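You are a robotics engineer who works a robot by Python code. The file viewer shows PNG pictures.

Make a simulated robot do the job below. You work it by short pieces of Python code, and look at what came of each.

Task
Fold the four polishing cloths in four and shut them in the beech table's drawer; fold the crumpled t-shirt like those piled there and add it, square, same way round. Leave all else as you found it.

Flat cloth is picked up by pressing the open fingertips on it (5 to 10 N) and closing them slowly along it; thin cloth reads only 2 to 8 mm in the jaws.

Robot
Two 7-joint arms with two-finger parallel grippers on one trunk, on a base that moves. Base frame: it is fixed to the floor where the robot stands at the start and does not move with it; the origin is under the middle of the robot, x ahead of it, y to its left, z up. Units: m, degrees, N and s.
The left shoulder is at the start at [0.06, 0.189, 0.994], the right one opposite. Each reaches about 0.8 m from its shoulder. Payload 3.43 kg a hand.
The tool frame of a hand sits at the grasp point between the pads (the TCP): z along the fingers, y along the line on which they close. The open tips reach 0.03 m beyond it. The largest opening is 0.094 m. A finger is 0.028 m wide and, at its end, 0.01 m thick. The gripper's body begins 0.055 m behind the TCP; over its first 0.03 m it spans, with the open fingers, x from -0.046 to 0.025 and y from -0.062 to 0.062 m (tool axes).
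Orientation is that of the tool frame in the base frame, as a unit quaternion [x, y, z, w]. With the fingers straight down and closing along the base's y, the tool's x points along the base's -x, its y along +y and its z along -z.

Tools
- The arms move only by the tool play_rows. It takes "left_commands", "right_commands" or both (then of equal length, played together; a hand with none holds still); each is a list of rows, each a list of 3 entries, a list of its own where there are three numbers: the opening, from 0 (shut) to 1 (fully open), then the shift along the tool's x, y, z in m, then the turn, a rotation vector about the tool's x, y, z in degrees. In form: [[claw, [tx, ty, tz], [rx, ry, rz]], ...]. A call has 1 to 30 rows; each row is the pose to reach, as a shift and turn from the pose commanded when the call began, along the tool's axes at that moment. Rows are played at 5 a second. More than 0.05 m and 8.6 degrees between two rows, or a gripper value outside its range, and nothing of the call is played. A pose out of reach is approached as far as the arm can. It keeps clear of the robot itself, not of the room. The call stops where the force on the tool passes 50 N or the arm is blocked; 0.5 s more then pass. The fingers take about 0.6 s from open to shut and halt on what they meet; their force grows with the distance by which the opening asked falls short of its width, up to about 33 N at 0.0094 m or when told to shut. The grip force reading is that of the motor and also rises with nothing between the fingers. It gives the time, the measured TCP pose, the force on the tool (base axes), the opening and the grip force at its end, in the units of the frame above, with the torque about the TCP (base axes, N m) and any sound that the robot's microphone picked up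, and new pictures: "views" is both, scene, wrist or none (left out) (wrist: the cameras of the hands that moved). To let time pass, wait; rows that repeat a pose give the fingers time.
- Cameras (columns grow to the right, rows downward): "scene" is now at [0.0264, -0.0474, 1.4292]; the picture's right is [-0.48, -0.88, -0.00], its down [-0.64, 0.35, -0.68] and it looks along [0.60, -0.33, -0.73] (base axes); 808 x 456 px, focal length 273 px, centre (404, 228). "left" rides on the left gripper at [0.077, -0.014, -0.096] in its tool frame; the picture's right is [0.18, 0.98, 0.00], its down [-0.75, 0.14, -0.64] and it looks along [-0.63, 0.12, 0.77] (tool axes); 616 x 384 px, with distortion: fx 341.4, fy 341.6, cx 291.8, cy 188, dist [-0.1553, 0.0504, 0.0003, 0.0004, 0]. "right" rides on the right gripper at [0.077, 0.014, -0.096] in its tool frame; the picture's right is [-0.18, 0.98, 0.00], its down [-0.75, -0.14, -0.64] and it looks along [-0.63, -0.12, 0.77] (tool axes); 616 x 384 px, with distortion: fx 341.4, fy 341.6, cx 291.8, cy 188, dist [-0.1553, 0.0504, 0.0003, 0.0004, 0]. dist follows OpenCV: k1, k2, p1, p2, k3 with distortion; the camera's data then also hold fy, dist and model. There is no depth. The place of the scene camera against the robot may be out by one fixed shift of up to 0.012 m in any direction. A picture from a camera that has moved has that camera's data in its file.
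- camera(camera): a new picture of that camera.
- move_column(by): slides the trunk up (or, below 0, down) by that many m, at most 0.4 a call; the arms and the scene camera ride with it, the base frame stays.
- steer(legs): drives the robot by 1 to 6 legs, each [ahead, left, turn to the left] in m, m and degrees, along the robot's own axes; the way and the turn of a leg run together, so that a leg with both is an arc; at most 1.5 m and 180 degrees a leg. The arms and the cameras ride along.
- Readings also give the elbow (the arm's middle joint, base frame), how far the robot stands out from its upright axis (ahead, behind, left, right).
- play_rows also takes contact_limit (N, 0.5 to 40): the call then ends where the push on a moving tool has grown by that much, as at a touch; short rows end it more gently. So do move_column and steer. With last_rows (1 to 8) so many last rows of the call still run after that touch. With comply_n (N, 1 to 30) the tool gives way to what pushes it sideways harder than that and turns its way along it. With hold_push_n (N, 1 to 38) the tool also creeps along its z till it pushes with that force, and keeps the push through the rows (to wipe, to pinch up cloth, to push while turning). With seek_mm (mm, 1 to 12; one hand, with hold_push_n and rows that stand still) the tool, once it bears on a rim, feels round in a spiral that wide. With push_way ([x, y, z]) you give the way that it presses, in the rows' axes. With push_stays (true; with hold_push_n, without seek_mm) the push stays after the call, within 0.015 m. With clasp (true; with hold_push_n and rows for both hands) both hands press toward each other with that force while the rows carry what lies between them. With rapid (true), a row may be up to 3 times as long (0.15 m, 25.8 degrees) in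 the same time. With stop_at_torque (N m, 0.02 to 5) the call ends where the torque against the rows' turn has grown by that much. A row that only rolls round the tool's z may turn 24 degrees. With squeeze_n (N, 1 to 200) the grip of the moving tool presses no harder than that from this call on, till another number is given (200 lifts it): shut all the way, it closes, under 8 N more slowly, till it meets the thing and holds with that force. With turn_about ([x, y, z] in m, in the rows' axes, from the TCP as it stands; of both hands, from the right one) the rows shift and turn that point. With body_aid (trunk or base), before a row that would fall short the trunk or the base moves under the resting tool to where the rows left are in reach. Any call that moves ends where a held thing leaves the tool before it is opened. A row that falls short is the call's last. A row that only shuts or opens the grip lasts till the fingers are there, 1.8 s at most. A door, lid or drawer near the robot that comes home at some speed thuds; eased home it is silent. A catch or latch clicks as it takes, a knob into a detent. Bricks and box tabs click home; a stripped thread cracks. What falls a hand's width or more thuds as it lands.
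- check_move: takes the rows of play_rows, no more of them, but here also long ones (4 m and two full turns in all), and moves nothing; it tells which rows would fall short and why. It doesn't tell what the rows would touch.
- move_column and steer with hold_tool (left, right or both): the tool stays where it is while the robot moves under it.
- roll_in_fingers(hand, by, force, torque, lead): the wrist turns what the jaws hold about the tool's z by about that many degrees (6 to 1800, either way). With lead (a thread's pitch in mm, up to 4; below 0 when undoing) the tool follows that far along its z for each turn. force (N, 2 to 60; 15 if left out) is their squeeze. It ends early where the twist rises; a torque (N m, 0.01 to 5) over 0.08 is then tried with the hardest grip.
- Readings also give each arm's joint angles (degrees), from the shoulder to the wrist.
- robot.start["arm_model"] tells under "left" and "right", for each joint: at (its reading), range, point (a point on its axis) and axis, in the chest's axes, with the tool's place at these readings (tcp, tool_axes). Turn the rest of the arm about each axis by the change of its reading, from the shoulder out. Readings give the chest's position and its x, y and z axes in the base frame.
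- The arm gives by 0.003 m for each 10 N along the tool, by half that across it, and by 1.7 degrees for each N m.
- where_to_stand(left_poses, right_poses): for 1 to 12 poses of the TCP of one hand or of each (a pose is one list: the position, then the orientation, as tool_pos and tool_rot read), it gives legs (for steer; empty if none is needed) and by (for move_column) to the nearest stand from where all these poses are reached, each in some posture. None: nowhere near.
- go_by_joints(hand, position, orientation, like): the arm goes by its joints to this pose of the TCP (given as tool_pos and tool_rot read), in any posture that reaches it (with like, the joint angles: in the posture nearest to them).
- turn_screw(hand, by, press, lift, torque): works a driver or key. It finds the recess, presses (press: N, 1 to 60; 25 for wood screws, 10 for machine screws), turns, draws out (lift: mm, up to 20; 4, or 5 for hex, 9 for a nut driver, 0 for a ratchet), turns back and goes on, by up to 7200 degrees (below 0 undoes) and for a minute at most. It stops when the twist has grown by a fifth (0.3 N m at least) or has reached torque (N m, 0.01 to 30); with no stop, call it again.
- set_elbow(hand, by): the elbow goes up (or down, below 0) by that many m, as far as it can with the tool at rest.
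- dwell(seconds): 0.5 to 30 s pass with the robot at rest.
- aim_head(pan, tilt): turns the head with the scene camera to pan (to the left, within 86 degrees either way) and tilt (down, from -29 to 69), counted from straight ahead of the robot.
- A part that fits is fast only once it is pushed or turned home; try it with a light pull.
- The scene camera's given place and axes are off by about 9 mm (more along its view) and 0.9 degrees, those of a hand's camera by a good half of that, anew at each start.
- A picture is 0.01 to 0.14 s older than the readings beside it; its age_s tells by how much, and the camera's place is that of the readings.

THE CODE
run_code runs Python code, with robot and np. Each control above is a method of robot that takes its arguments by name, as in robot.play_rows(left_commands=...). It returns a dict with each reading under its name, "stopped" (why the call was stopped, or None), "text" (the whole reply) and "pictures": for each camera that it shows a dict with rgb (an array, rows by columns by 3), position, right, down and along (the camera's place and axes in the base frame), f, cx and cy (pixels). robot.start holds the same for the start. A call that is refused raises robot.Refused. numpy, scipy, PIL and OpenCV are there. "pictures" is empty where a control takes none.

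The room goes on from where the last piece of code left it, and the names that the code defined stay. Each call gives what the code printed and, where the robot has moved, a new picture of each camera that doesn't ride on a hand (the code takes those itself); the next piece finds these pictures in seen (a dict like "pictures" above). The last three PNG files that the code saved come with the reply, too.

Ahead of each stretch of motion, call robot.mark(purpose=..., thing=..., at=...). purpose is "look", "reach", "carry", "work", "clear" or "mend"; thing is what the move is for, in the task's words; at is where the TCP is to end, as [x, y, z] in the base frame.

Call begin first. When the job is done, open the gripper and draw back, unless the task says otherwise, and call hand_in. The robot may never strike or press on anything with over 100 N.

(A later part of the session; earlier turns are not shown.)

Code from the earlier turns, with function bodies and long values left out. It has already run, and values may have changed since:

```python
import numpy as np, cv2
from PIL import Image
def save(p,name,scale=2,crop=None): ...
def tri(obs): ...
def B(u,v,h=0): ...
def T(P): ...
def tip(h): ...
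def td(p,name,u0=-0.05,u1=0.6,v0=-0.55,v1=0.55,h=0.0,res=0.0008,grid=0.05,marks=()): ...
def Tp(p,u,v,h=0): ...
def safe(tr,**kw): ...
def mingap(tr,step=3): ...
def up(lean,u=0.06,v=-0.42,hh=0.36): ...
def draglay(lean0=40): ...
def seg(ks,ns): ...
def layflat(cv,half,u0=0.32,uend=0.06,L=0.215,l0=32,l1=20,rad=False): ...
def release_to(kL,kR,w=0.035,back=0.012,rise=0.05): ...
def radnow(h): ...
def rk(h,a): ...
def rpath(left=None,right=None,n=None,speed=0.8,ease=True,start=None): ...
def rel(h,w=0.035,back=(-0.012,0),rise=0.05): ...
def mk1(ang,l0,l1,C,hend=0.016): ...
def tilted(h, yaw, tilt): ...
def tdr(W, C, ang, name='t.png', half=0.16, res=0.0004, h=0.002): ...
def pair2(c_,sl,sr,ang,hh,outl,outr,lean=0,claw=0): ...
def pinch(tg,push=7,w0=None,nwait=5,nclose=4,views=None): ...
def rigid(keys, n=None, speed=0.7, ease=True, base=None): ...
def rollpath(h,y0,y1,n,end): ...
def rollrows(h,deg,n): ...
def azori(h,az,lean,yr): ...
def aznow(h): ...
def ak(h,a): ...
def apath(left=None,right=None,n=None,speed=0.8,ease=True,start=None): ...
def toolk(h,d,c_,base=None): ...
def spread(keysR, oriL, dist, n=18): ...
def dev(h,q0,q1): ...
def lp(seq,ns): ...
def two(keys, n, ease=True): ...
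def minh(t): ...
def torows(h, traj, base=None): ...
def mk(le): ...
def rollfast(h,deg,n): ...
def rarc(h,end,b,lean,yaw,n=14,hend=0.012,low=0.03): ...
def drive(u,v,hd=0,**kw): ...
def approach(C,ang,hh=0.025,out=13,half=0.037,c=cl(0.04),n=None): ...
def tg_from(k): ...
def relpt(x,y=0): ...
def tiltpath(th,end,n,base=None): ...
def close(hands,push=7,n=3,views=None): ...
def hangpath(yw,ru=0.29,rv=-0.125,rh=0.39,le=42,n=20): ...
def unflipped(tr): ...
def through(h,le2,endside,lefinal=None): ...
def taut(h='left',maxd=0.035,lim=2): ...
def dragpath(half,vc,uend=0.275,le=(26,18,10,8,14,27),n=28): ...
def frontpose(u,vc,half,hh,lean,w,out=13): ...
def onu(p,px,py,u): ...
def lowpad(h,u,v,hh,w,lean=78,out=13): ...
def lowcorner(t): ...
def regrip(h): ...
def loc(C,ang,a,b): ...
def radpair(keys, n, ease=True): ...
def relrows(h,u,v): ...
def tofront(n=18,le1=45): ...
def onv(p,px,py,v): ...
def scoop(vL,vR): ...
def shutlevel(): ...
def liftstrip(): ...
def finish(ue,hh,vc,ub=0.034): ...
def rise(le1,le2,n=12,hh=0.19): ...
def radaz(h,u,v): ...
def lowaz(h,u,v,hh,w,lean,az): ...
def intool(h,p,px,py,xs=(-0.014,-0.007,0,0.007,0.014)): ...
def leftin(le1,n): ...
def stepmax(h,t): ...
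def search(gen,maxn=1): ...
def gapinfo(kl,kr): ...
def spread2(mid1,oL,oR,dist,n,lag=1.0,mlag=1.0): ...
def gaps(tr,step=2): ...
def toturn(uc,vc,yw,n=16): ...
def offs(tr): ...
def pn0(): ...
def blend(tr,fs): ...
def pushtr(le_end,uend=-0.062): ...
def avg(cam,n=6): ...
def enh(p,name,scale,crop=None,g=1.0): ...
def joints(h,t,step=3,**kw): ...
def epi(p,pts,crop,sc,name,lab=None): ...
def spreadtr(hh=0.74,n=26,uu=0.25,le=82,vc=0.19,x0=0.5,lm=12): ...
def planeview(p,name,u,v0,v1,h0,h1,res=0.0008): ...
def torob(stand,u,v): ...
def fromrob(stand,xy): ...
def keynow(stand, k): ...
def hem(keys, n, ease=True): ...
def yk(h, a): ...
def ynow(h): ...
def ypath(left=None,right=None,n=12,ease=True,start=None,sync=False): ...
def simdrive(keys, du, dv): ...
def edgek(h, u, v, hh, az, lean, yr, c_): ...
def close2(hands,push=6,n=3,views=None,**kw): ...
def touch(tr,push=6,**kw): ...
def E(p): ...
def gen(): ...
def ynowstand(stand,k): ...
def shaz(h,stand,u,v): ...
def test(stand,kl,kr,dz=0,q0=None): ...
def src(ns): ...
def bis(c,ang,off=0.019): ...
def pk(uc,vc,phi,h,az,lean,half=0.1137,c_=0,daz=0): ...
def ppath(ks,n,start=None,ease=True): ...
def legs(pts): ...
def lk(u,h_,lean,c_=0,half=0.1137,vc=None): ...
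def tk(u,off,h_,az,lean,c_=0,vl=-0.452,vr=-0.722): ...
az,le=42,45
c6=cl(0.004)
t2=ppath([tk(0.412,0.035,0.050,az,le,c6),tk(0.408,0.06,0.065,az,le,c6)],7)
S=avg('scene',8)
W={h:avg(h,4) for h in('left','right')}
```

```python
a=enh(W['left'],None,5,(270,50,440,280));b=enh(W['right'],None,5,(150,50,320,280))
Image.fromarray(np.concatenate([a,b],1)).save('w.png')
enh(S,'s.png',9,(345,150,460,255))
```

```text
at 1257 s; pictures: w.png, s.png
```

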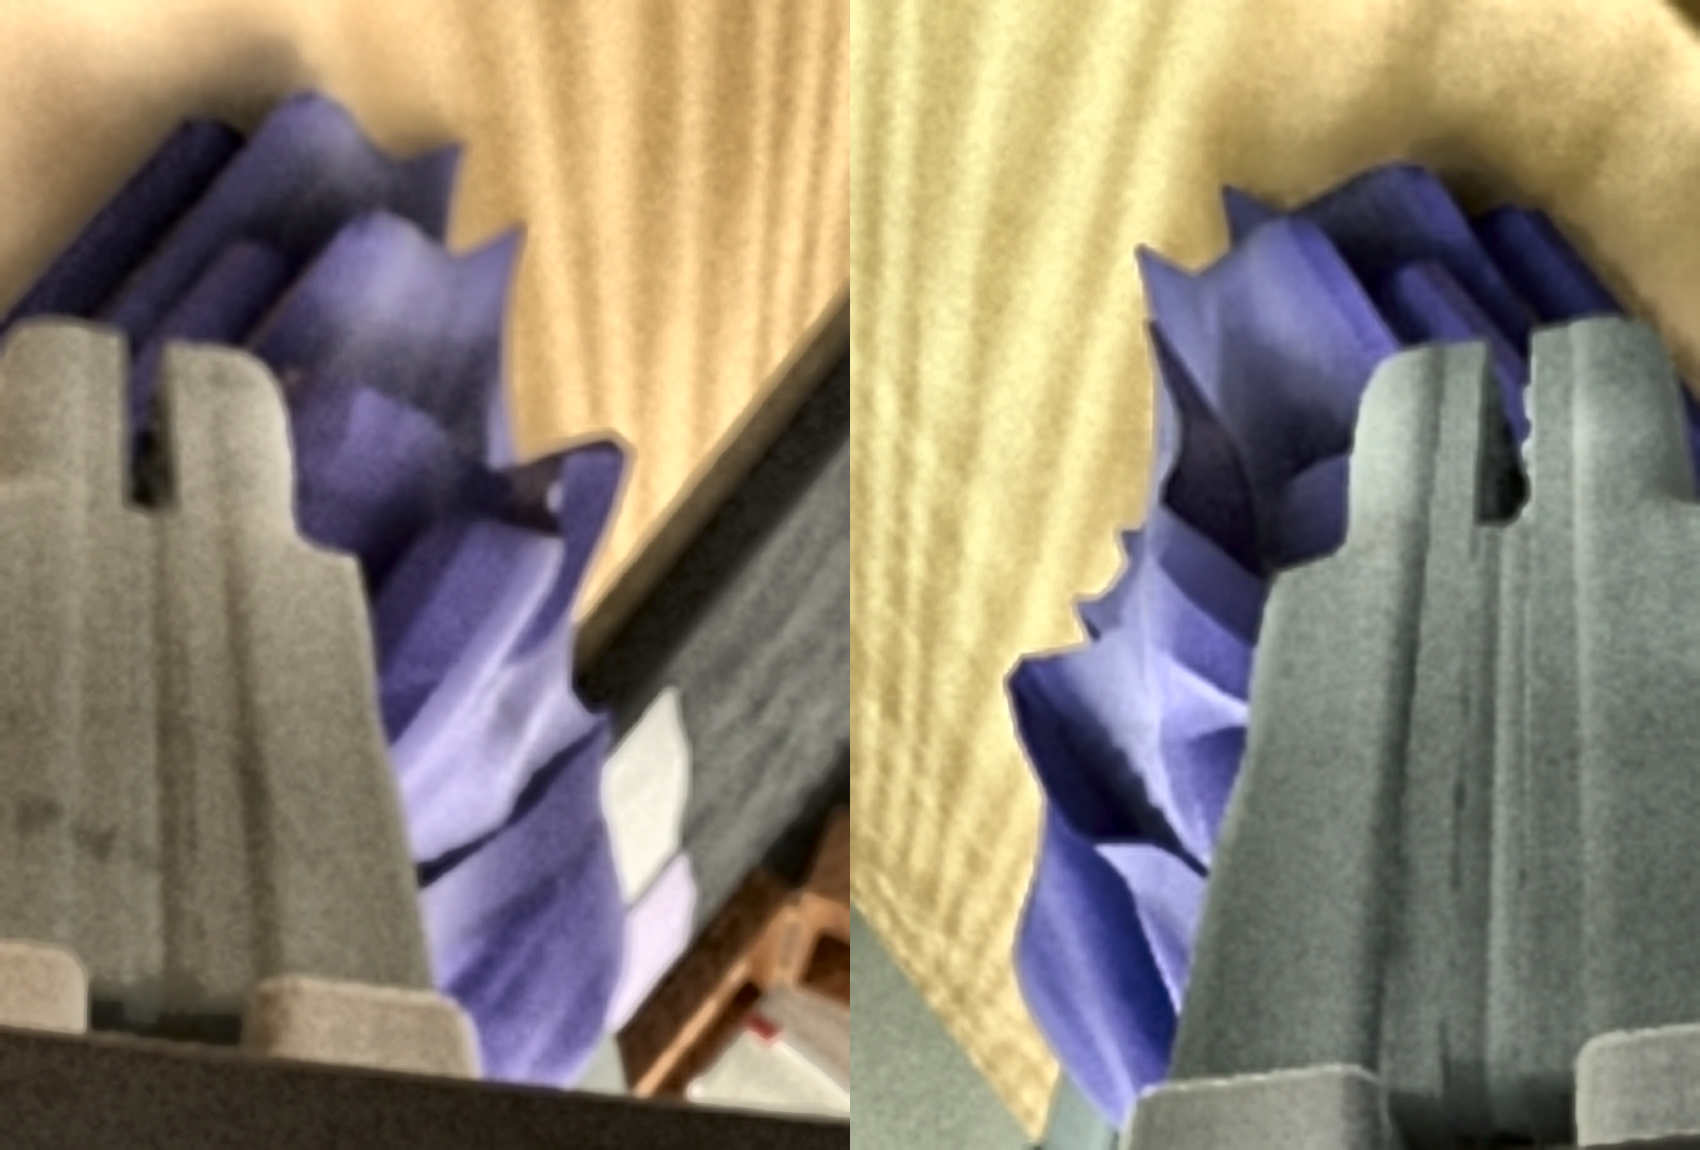

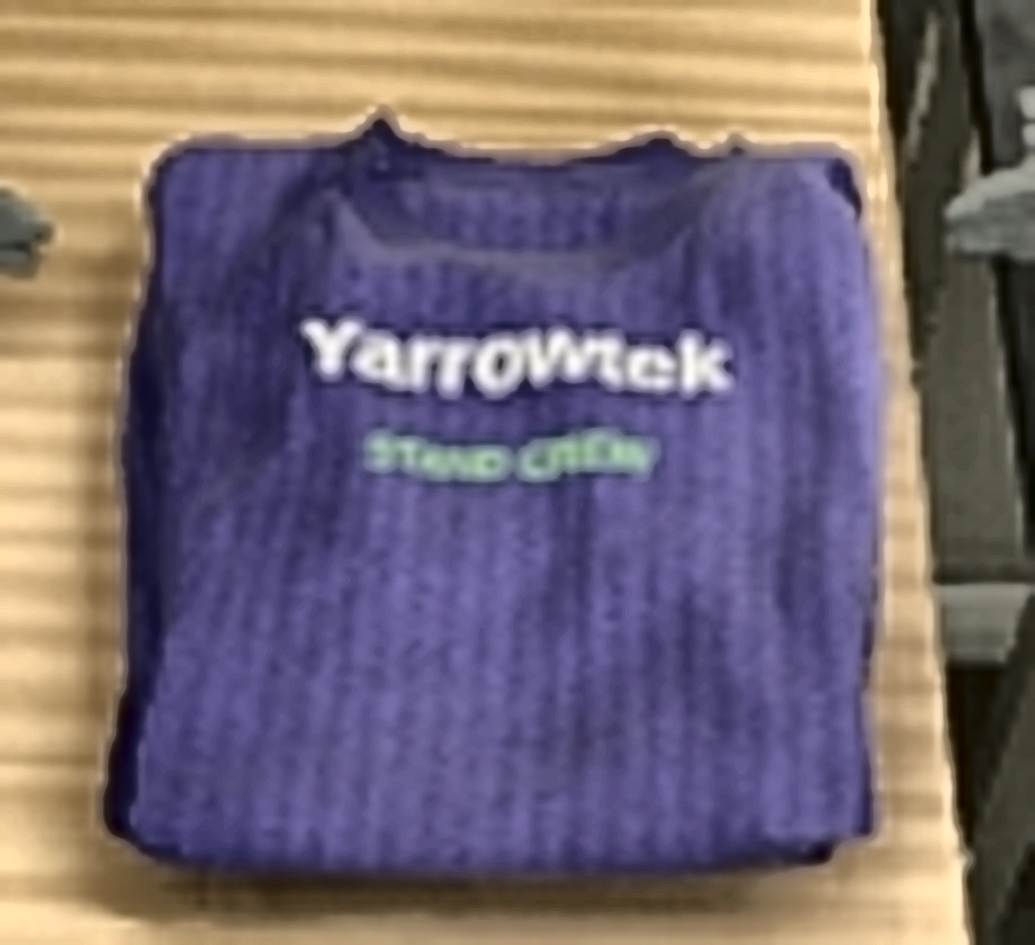

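```python
L=lambda x,y:(W['left'],270+x/5,50+y/5);R_=lambda x,y:(W['right'],150+(x-850)/5,50+y/5);Sx=lambda x,y:(S,345+x/9,150+y/9)
for nm,ob in dict(Lsh=[Sx(180,148),L(562,540)],Lneck=[Sx(385,115),L(625,445),R_(1010,672)],Rsh=[Sx(825,165),R_(1155,735)],Rsh2=[Sx(845,162),R_(1160,508)],Rneck=[Sx(738,143),R_(1150,318)],pileRneck=[Sx(660,138),R_(1140,247)]).items():
    X,e=tri(ob);print(nm,T(X),e)
for nm,o in dict(pileL=L(370,212),pileR=R_(1300,218)).items(): print(nm,Tp(*o,0.035))
for u in(0.40,0.43,0.45): 
    try: print(u,'left top silhouette',onu(*L(610,715),u) if True else '', 'right',onu(*R_(1018,960),u))
    except Exception as ex: print(ex);break
```

```text
Lsh [ 0.4396 -0.4593  0.0794] [array([-0. , -0.9]), array([-5.4,  1. ])]
Lneck [ 0.4832 -0.5393  0.0516] [array([-0.2, -0.5]), array([-3.6,  1.8]), array([-0.9, -1. ])]
Rsh [ 0.4183 -0.719   0.0869] [array([-0. , -0.3]), array([1.7, 0.3])]
Rsh2 [ 0.4359 -0.7299  0.0723] [array([-0. , -0.7]), array([4.4, 0.8])]
Rneck [ 0.4737 -0.6906  0.0414] [array([-0. , -0.1]), array([0.6, 0.1])]
pileRneck [ 0.4984 -0.6592  0.0195] [array([ 0. , -0.2]), array([0.8, 0.2])]
pileL [ 0.4638 -0.4538  0.035 ]
pileR [ 0.4601 -0.7287  0.035 ]
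0.4 left top silhouette [ 0.4   -0.336  0.129] right [ 0.4    -0.7847  0.1246]
0.43 left top silhouette [ 0.43   -0.4697  0.097 ] right [ 0.43   -0.5361  0.0881]
0.45 left top silhouette [ 0.45   -0.5587  0.0756] right [ 0.45   -0.3704  0.0637]
at 1257 s; pictures: none, as the robot has not moved
```

```python
for pt in[(610,740),(625,900),(610,1030),(575,1085)]: print('L',[np.round(onv(*L(*pt),v_),3) for v_ in(-0.48,-0.60,-0.71)])
for pt in[(1045,810),(1018,960),(1050,1060),(1110,1120)]: print('R',[np.round(onv(*R_(*pt),v_),3) for v_ in(-0.71,-0.60,-0.48)])
print('near humps',[np.round(onv(*L(*pt),-0.475),3) for pt in[(560,545),(500,670),(400,770),(520,780),(430,865)]],[np.round(onv(*R_(*pt),-0.715),3) for pt in[(1155,735),(1210,870),(1100,848)]])
for nm,ob in dict(Rhump=[L(625,900),R_(1180,800)],Lhump=[L(470,720),R_(1018,960)]).items():
    X,e=tri(ob);print(nm,T(X),e)
```

```text
L [array([ 0.43 , -0.48 ,  0.097]), array([ 0.455, -0.6  ,  0.069]), array([ 0.478, -0.71 ,  0.044])]
L [array([ 0.414, -0.48 ,  0.11 ]), array([ 0.431, -0.6  ,  0.091]), array([ 0.447, -0.71 ,  0.073])]
L [array([ 0.401, -0.48 ,  0.119]), array([ 0.41 , -0.6  ,  0.104]), array([ 0.418, -0.71 ,  0.09 ])]
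L [array([ 0.393, -0.48 ,  0.12 ]), array([ 0.397, -0.6  ,  0.105]), array([ 0.402, -0.71 ,  0.092])]
R [array([ 0.421, -0.71 ,  0.101]), array([ 0.441, -0.6  ,  0.077]), array([ 0.463, -0.48 ,  0.052])]
R [array([ 0.409, -0.71 ,  0.114]), array([ 0.422, -0.6  ,  0.097]), array([ 0.437, -0.48 ,  0.08 ])]
R [array([ 0.398, -0.71 ,  0.118]), array([ 0.405, -0.6  ,  0.104]), array([ 0.413, -0.48 ,  0.089])]
R [array([ 0.389, -0.71 ,  0.117]), array([ 0.391, -0.6  ,  0.102]), array([ 0.393, -0.48 ,  0.087])]
near humps [array([ 0.446, -0.475,  0.077]), array([ 0.428, -0.475,  0.081]), array([ 0.41 , -0.475,  0.079]), array([ 0.418, -0.475,  0.092]), array([ 0.403, -0.475,  0.09 ])] [array([ 0.42 , -0.715,  0.086]), array([ 0.403, -0.715,  0.091]), array([ 0.413, -0.715,  0.1  ])]
Rhump [ 0.4296 -0.6515  0.0768] [array([-8.9,  3.2]), array([-13. ,  -4.7])]
Lhump [ 0.4294 -0.4968  0.0789] [array([ 8.6, -3. ]), array([5.2, 1.8])]
at 1257 s; pictures: none, as the robot has not moved
```

```python
robot.mark(purpose='work',thing="folded t-shirt: pat the shoulders flat",at=list(map(float,B(0.40,-0.46,0.078))))
t1=ppath([tk(0.41,0.045,0.10,az,le,c6),tk(0.414,0.005,0.115,az,le,c6),tk(0.415,-0.014,0.104,az,le,c6),tk(0.415,-0.02,0.066,az,le,c6)],9)
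r=safe(t1)
t2=ppath([tk(0.415,-0.022,0.050,az,le,c6)],4)
r=safe(t2,contact_limit=4)
S=avg('scene',4);td(E(S),'s.png',0.08,0.56,-0.86,-0.32,0.055,0.0006)
hh=tip('left')[2]
t3=ppath([tk(0.412,-0.018,0.095,az,le,c6),tk(0.40,0.03,0.125,az,le,c6)],6)
robot.mark(purpose='clear',thing="folded t-shirt on the pile",at=list(map(float,B(0.385,-0.41,0.145))))
r=safe(t3)
S=avg('scene',8);W={h:avg(h,4) for h in('left','right')}
save(np.concatenate([enh(W[h],None,1) for h in W],1),'w.png',1.5)
td(E(S),'t.png',0.08,0.56,-0.86,-0.32,0.055,0.0006)
```

```text
t=1258.9 stop=None 
 left p=[ 1.007  -0.5223  0.89  ] F=[0.4, -0.7, 1.6] w=0.0020 g=0.0 q=[4.6, 72.7, 15.8, 48.2, -103.8, -31.7, -20.0]
 right p=[ 0.9836 -0.779   0.8894] F=[-0.2, 0.4, 0.5] w=0.0020 g=0.0 q=[3.6, 73.8, 14.6, 47.6, -104.9, -32.0, -18.8] 
 base [0.3031, -0.5897, -5.2] chest [0.3087, -0.5894, 1.1926] out [0.72, 0.26, 0.28, 0.27] left joints allow a turn about the tool's z of: [170.0, -190.0] right joints allow a turn about the tool's z of: [190.0, -180.0]
tips [ 0.4151 -0.4723  0.0668] [ 0.4141 -0.7016  0.0662]
t=1260.6 stop=stopped in row 4 (left hand): the force on the tool changed by as much as was asked; the commanded pose now lies on the row's line, as far along as the tool got 
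 left p=[ 1.0073 -0.5232  0.8827] F=[-0.1, -0.6, 3.4] w=0.0020 g=0.1 q=[4.5, 74.2, 15.4, 47.1, -103.5, -31.6, -20.1]
 right p=[ 0.9848 -0.7783  0.8804] F=[-0.7, 0.6, 1.4] w=0.0020 g=0.0 q=[3.5, 76.1, 13.7, 46.0, -105.2, -32.0, -18.3] 
 base [0.3031, -0.5897, -5.2] chest [0.3086, -0.5896, 1.1924] out [0.73, 0.26, 0.28, 0.27] left joints allow a turn about the tool's z of: [170.0, -190.0] right joints allow a turn about the tool's z of: [190.0, -180.0] stopped in row 4 (left hand): the force on the tool changed by as much as was asked; the commanded pose now lies on the row's line, as far along as the tool got
tips [ 0.4155 -0.4732  0.0595] [ 0.4153 -0.7008  0.0572]
t=1262.6 stop=None 
 left p=[ 0.9954 -0.4704  0.9469] F=[0.6, -0.5, -0.3] w=0.0023 g=0.1 q=[10.4, 61.1, 17.8, 57.5, -107.1, -35.9, -21.5]
 right p=[ 0.9653 -0.8275  0.9489] F=[-0.4, 1.0, 0.3] w=0.0020 g=0.1 q=[9.1, 61.8, 16.6, 57.2, -108.2, -35.3, -19.9] 
 base [0.3031, -0.5897, -5.2] chest [0.3089, -0.5895, 1.1925] out [0.71, 0.26, 0.33, 0.32] left joints allow a turn about the tool's z of: [170.0, -190.0] right joints allow a turn about the tool's z of: [190.0, -170.0]
tips [ 0.3989 -0.4217  0.1237] [ 0.4002 -0.7518  0.1256]
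at 1263 s; pictures: scene, s.png, w.png, t.png
```

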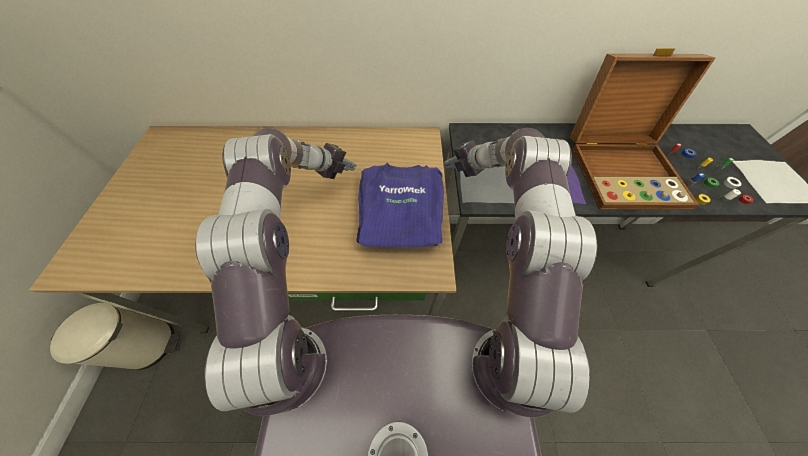

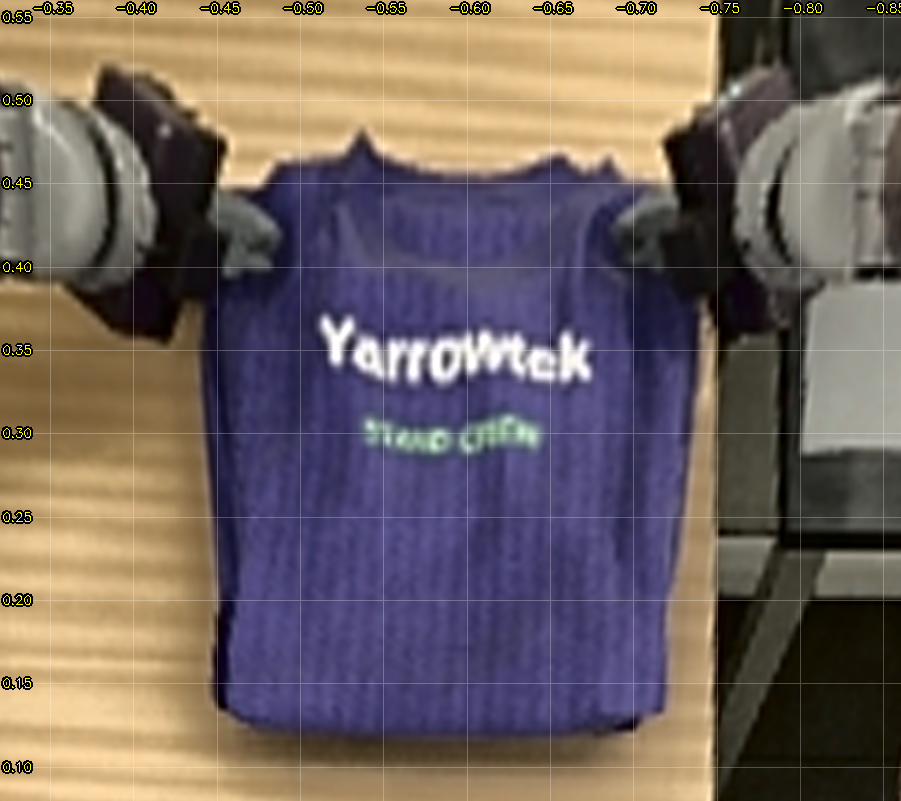

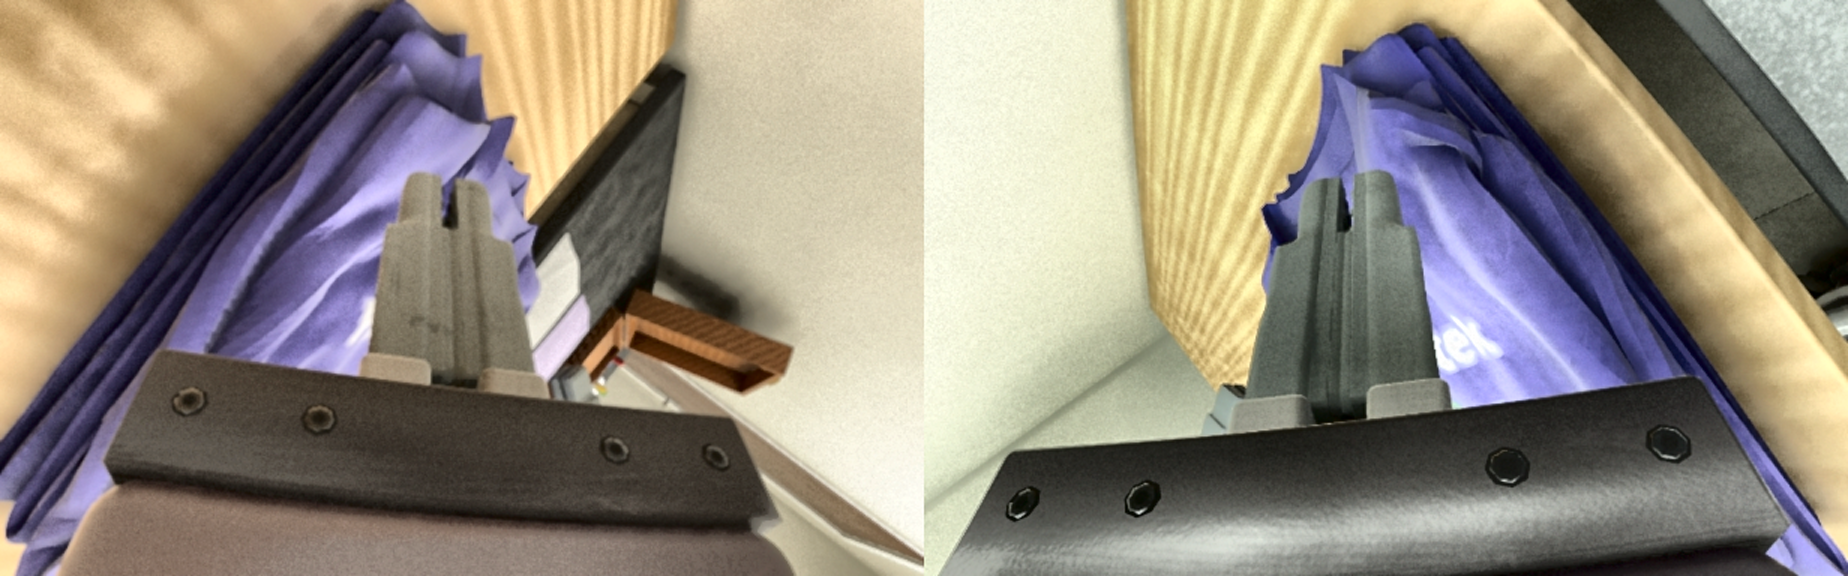

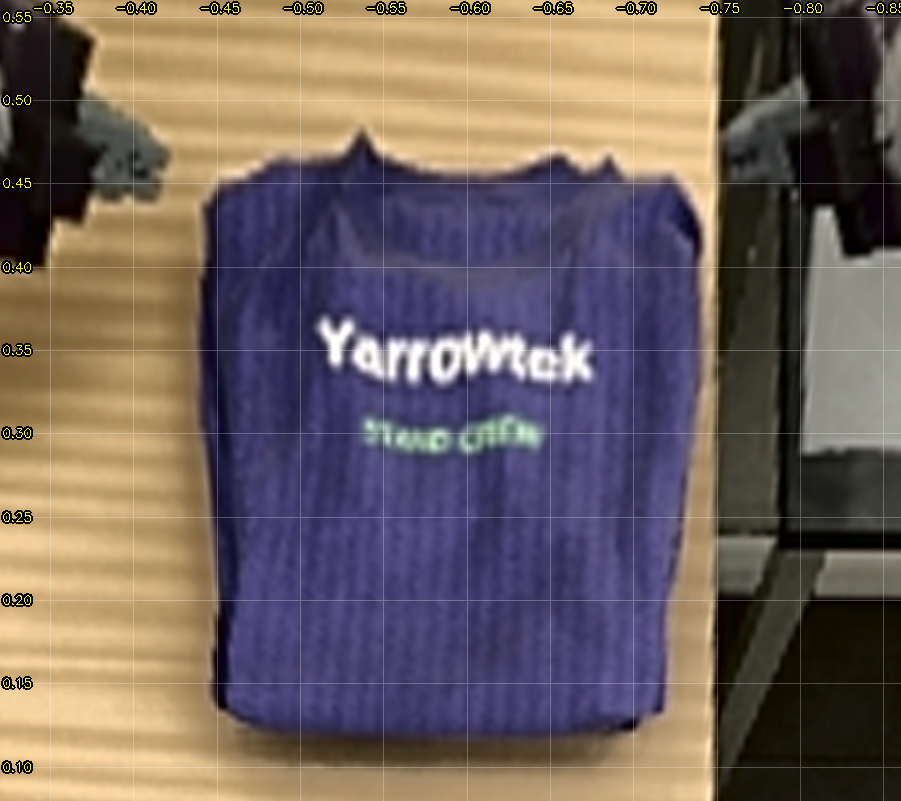

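```python
robot.mark(purpose='clear',thing="hands back from the finished pile",at=list(map(float,B(0.09,-0.37,0.23))))
t4=ppath([tk(0.30,0.06,0.17,34,46,0.5),tk(0.11,0.08,0.21,14,50,1.0)],12);print(gaps(t4,2)[0],[x[1] for x in joints('left',t4['left'],3)])
r=safe(t4)
S=avg('scene',8);W={h:avg(h,4) for h in('left','right')}
save(S,'s.png',2)
save(np.concatenate([enh(W[h],None,1) for h in W],1),'w.png',1.5)
td(E(S),'t.png',0.05,0.56,-0.86,-0.32,0.055,0.0006)
```

```text
[0.305, 0.304, 0.293, 0.273, 0.251, 0.227] [[11, 55, 22, 62, -102, -35, -27], [14, 34, 38, 77, -86, -33, -44], [17, 9, 56, 93, -64, -34, -63], [20, -11, 66, 110, -48, -39, -76], [23, -18, 67, 120, -43, -42, -80]]
t=1265.7 stop=None 
 left p=[ 0.7046 -0.4047  1.031 ] F=[0.8, -0.5, 0.4] w=0.0941 g=0.0 q=[22.5, -9.9, 59.5, 124.3, -38.9, -45.1, -85.4]
 right p=[ 0.6656 -0.845   1.0298] F=[0.0, 0.8, 0.4] w=0.0941 g=0.1 q=[22.6, -19.0, 69.9, 117.1, -45.0, -41.0, -78.9] 
 base [0.3031, -0.5896, -5.2] chest [0.3065, -0.5892, 1.196] out [0.45, 0.26, 0.34, 0.34] left joints allow a turn about the tool's z of: [90.0, -260.0] right joints allow a turn about the tool's z of: [260.0, -90.0]
tips [ 0.1102 -0.3727  0.2097] [ 0.1097 -0.8037  0.2085]
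at 1266 s; pictures: scene, s.png, w.png, t.png
```

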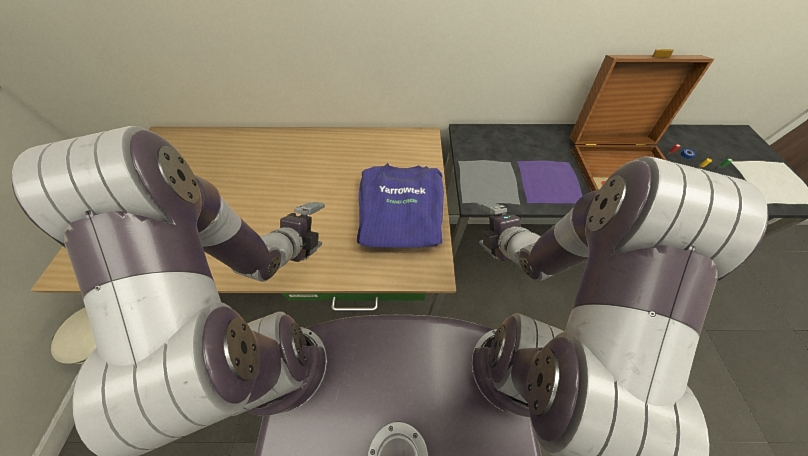

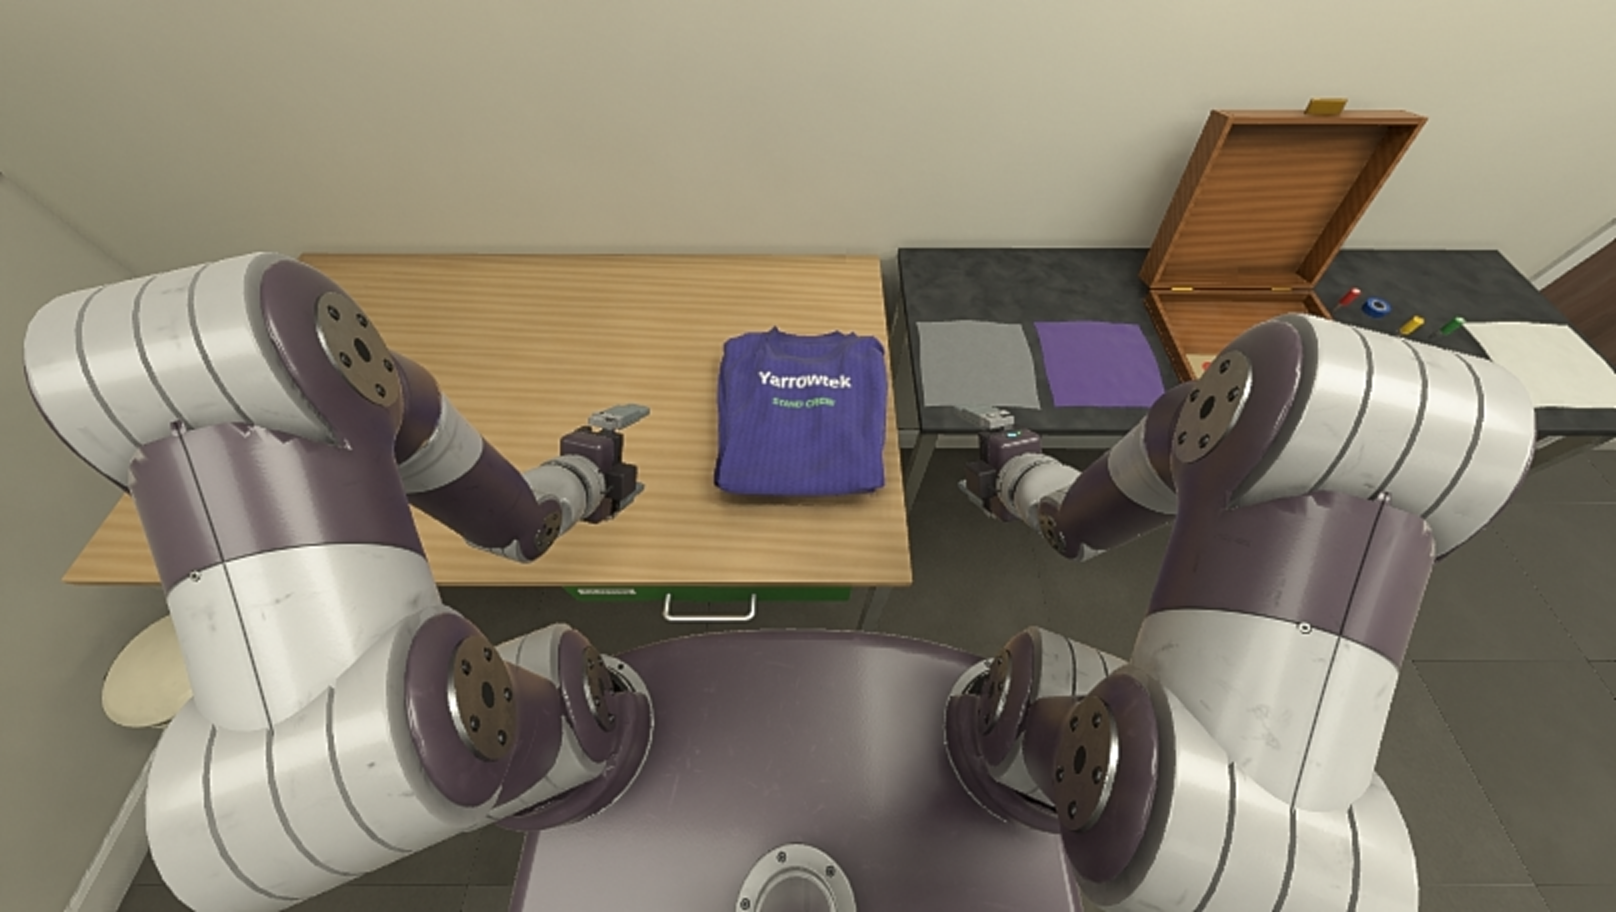

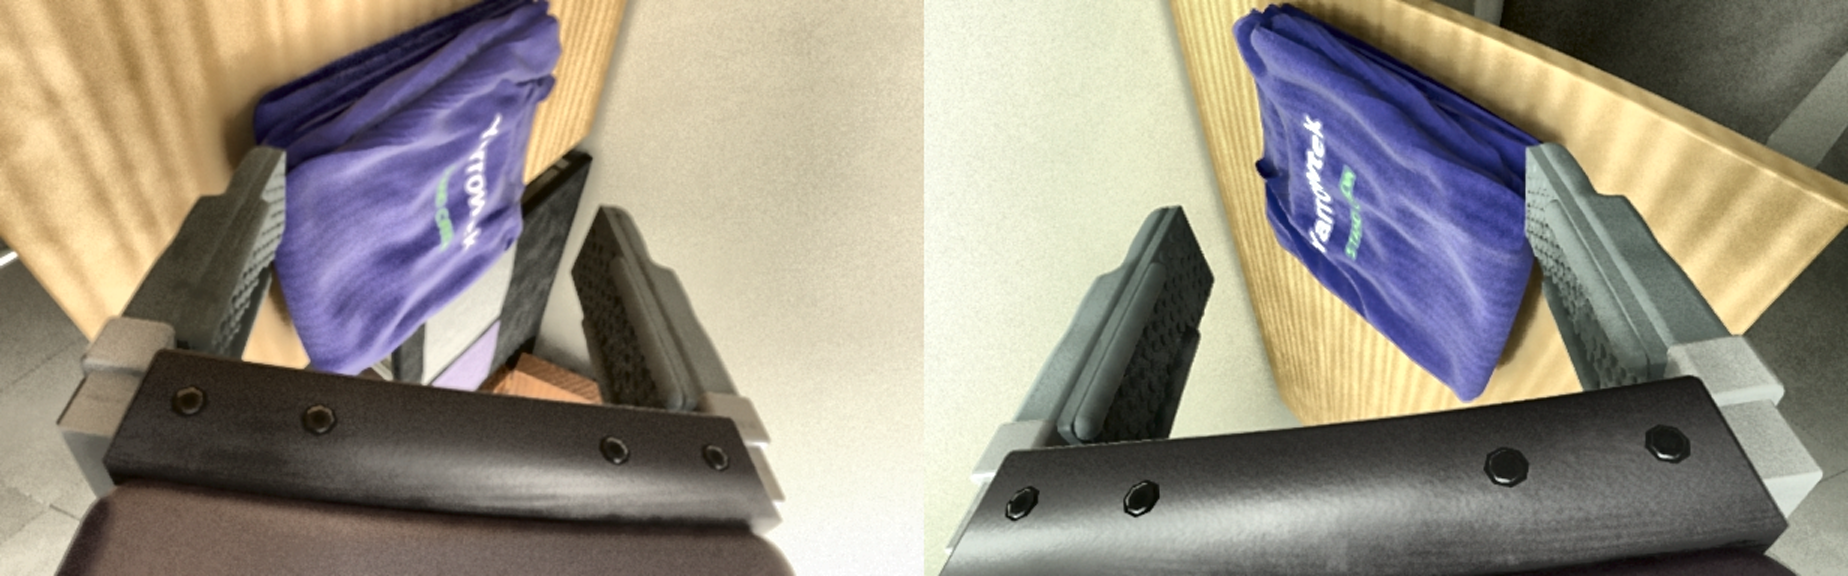

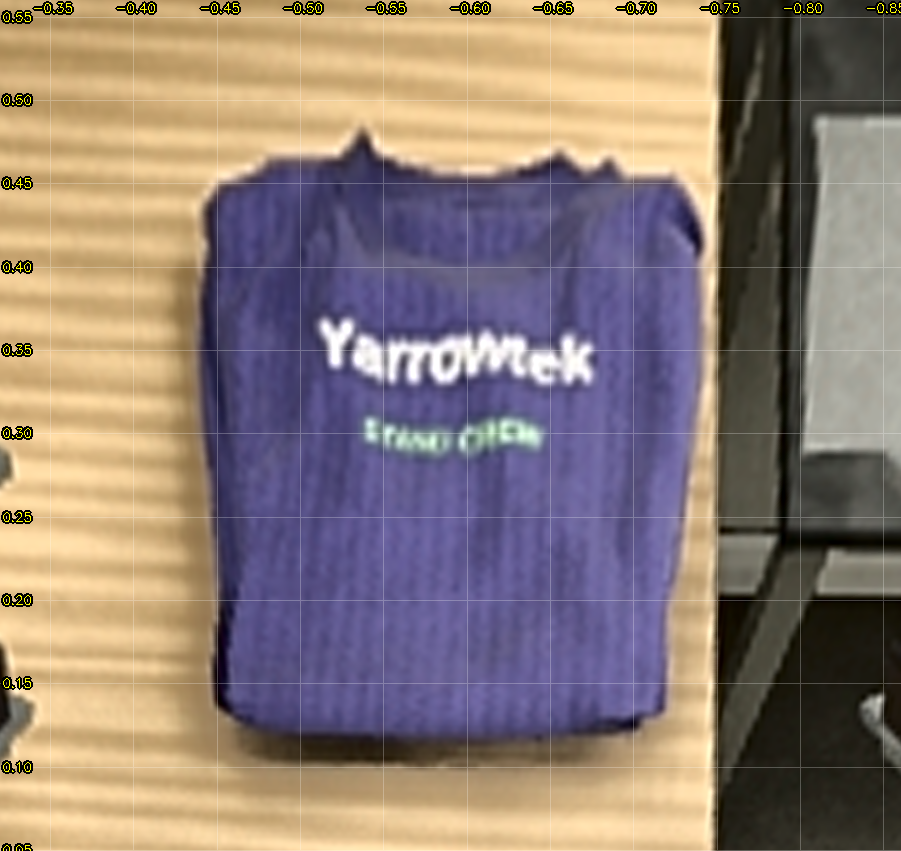

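```python
print('handle',Tp(S,668/2,618/2,-0.07),Tp(S,752/2,618/2,-0.07),'table edge',Tp(S,710/2,583/2,0))
enh(S,'s.png',6,(260,260,470,330))
```

```text
handle [-0.0403 -0.3725 -0.07  ] [-0.0413 -0.5078 -0.07  ] table edge [-0.006  -0.4478  0.    ]
at 1266 s; pictures: s.png
```

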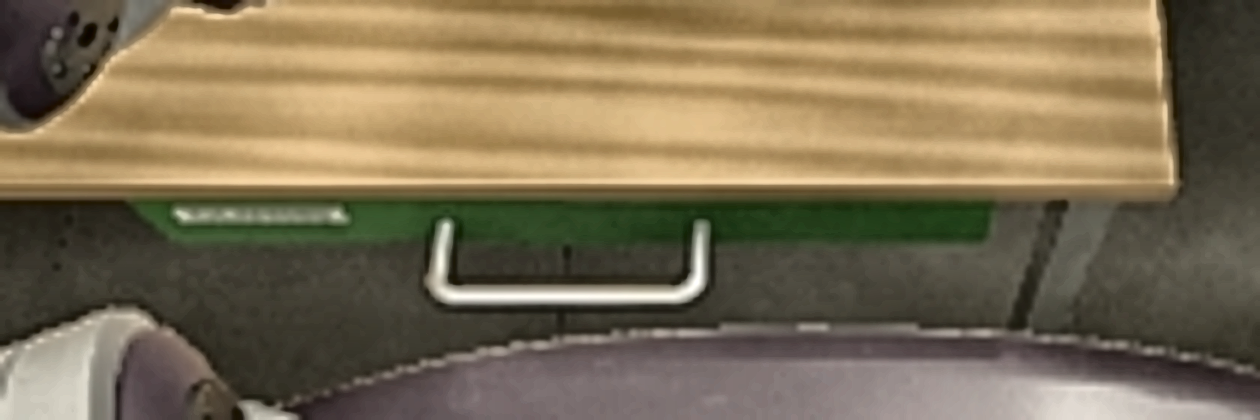

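Request:
hand_in()

```text
Handed in.
```

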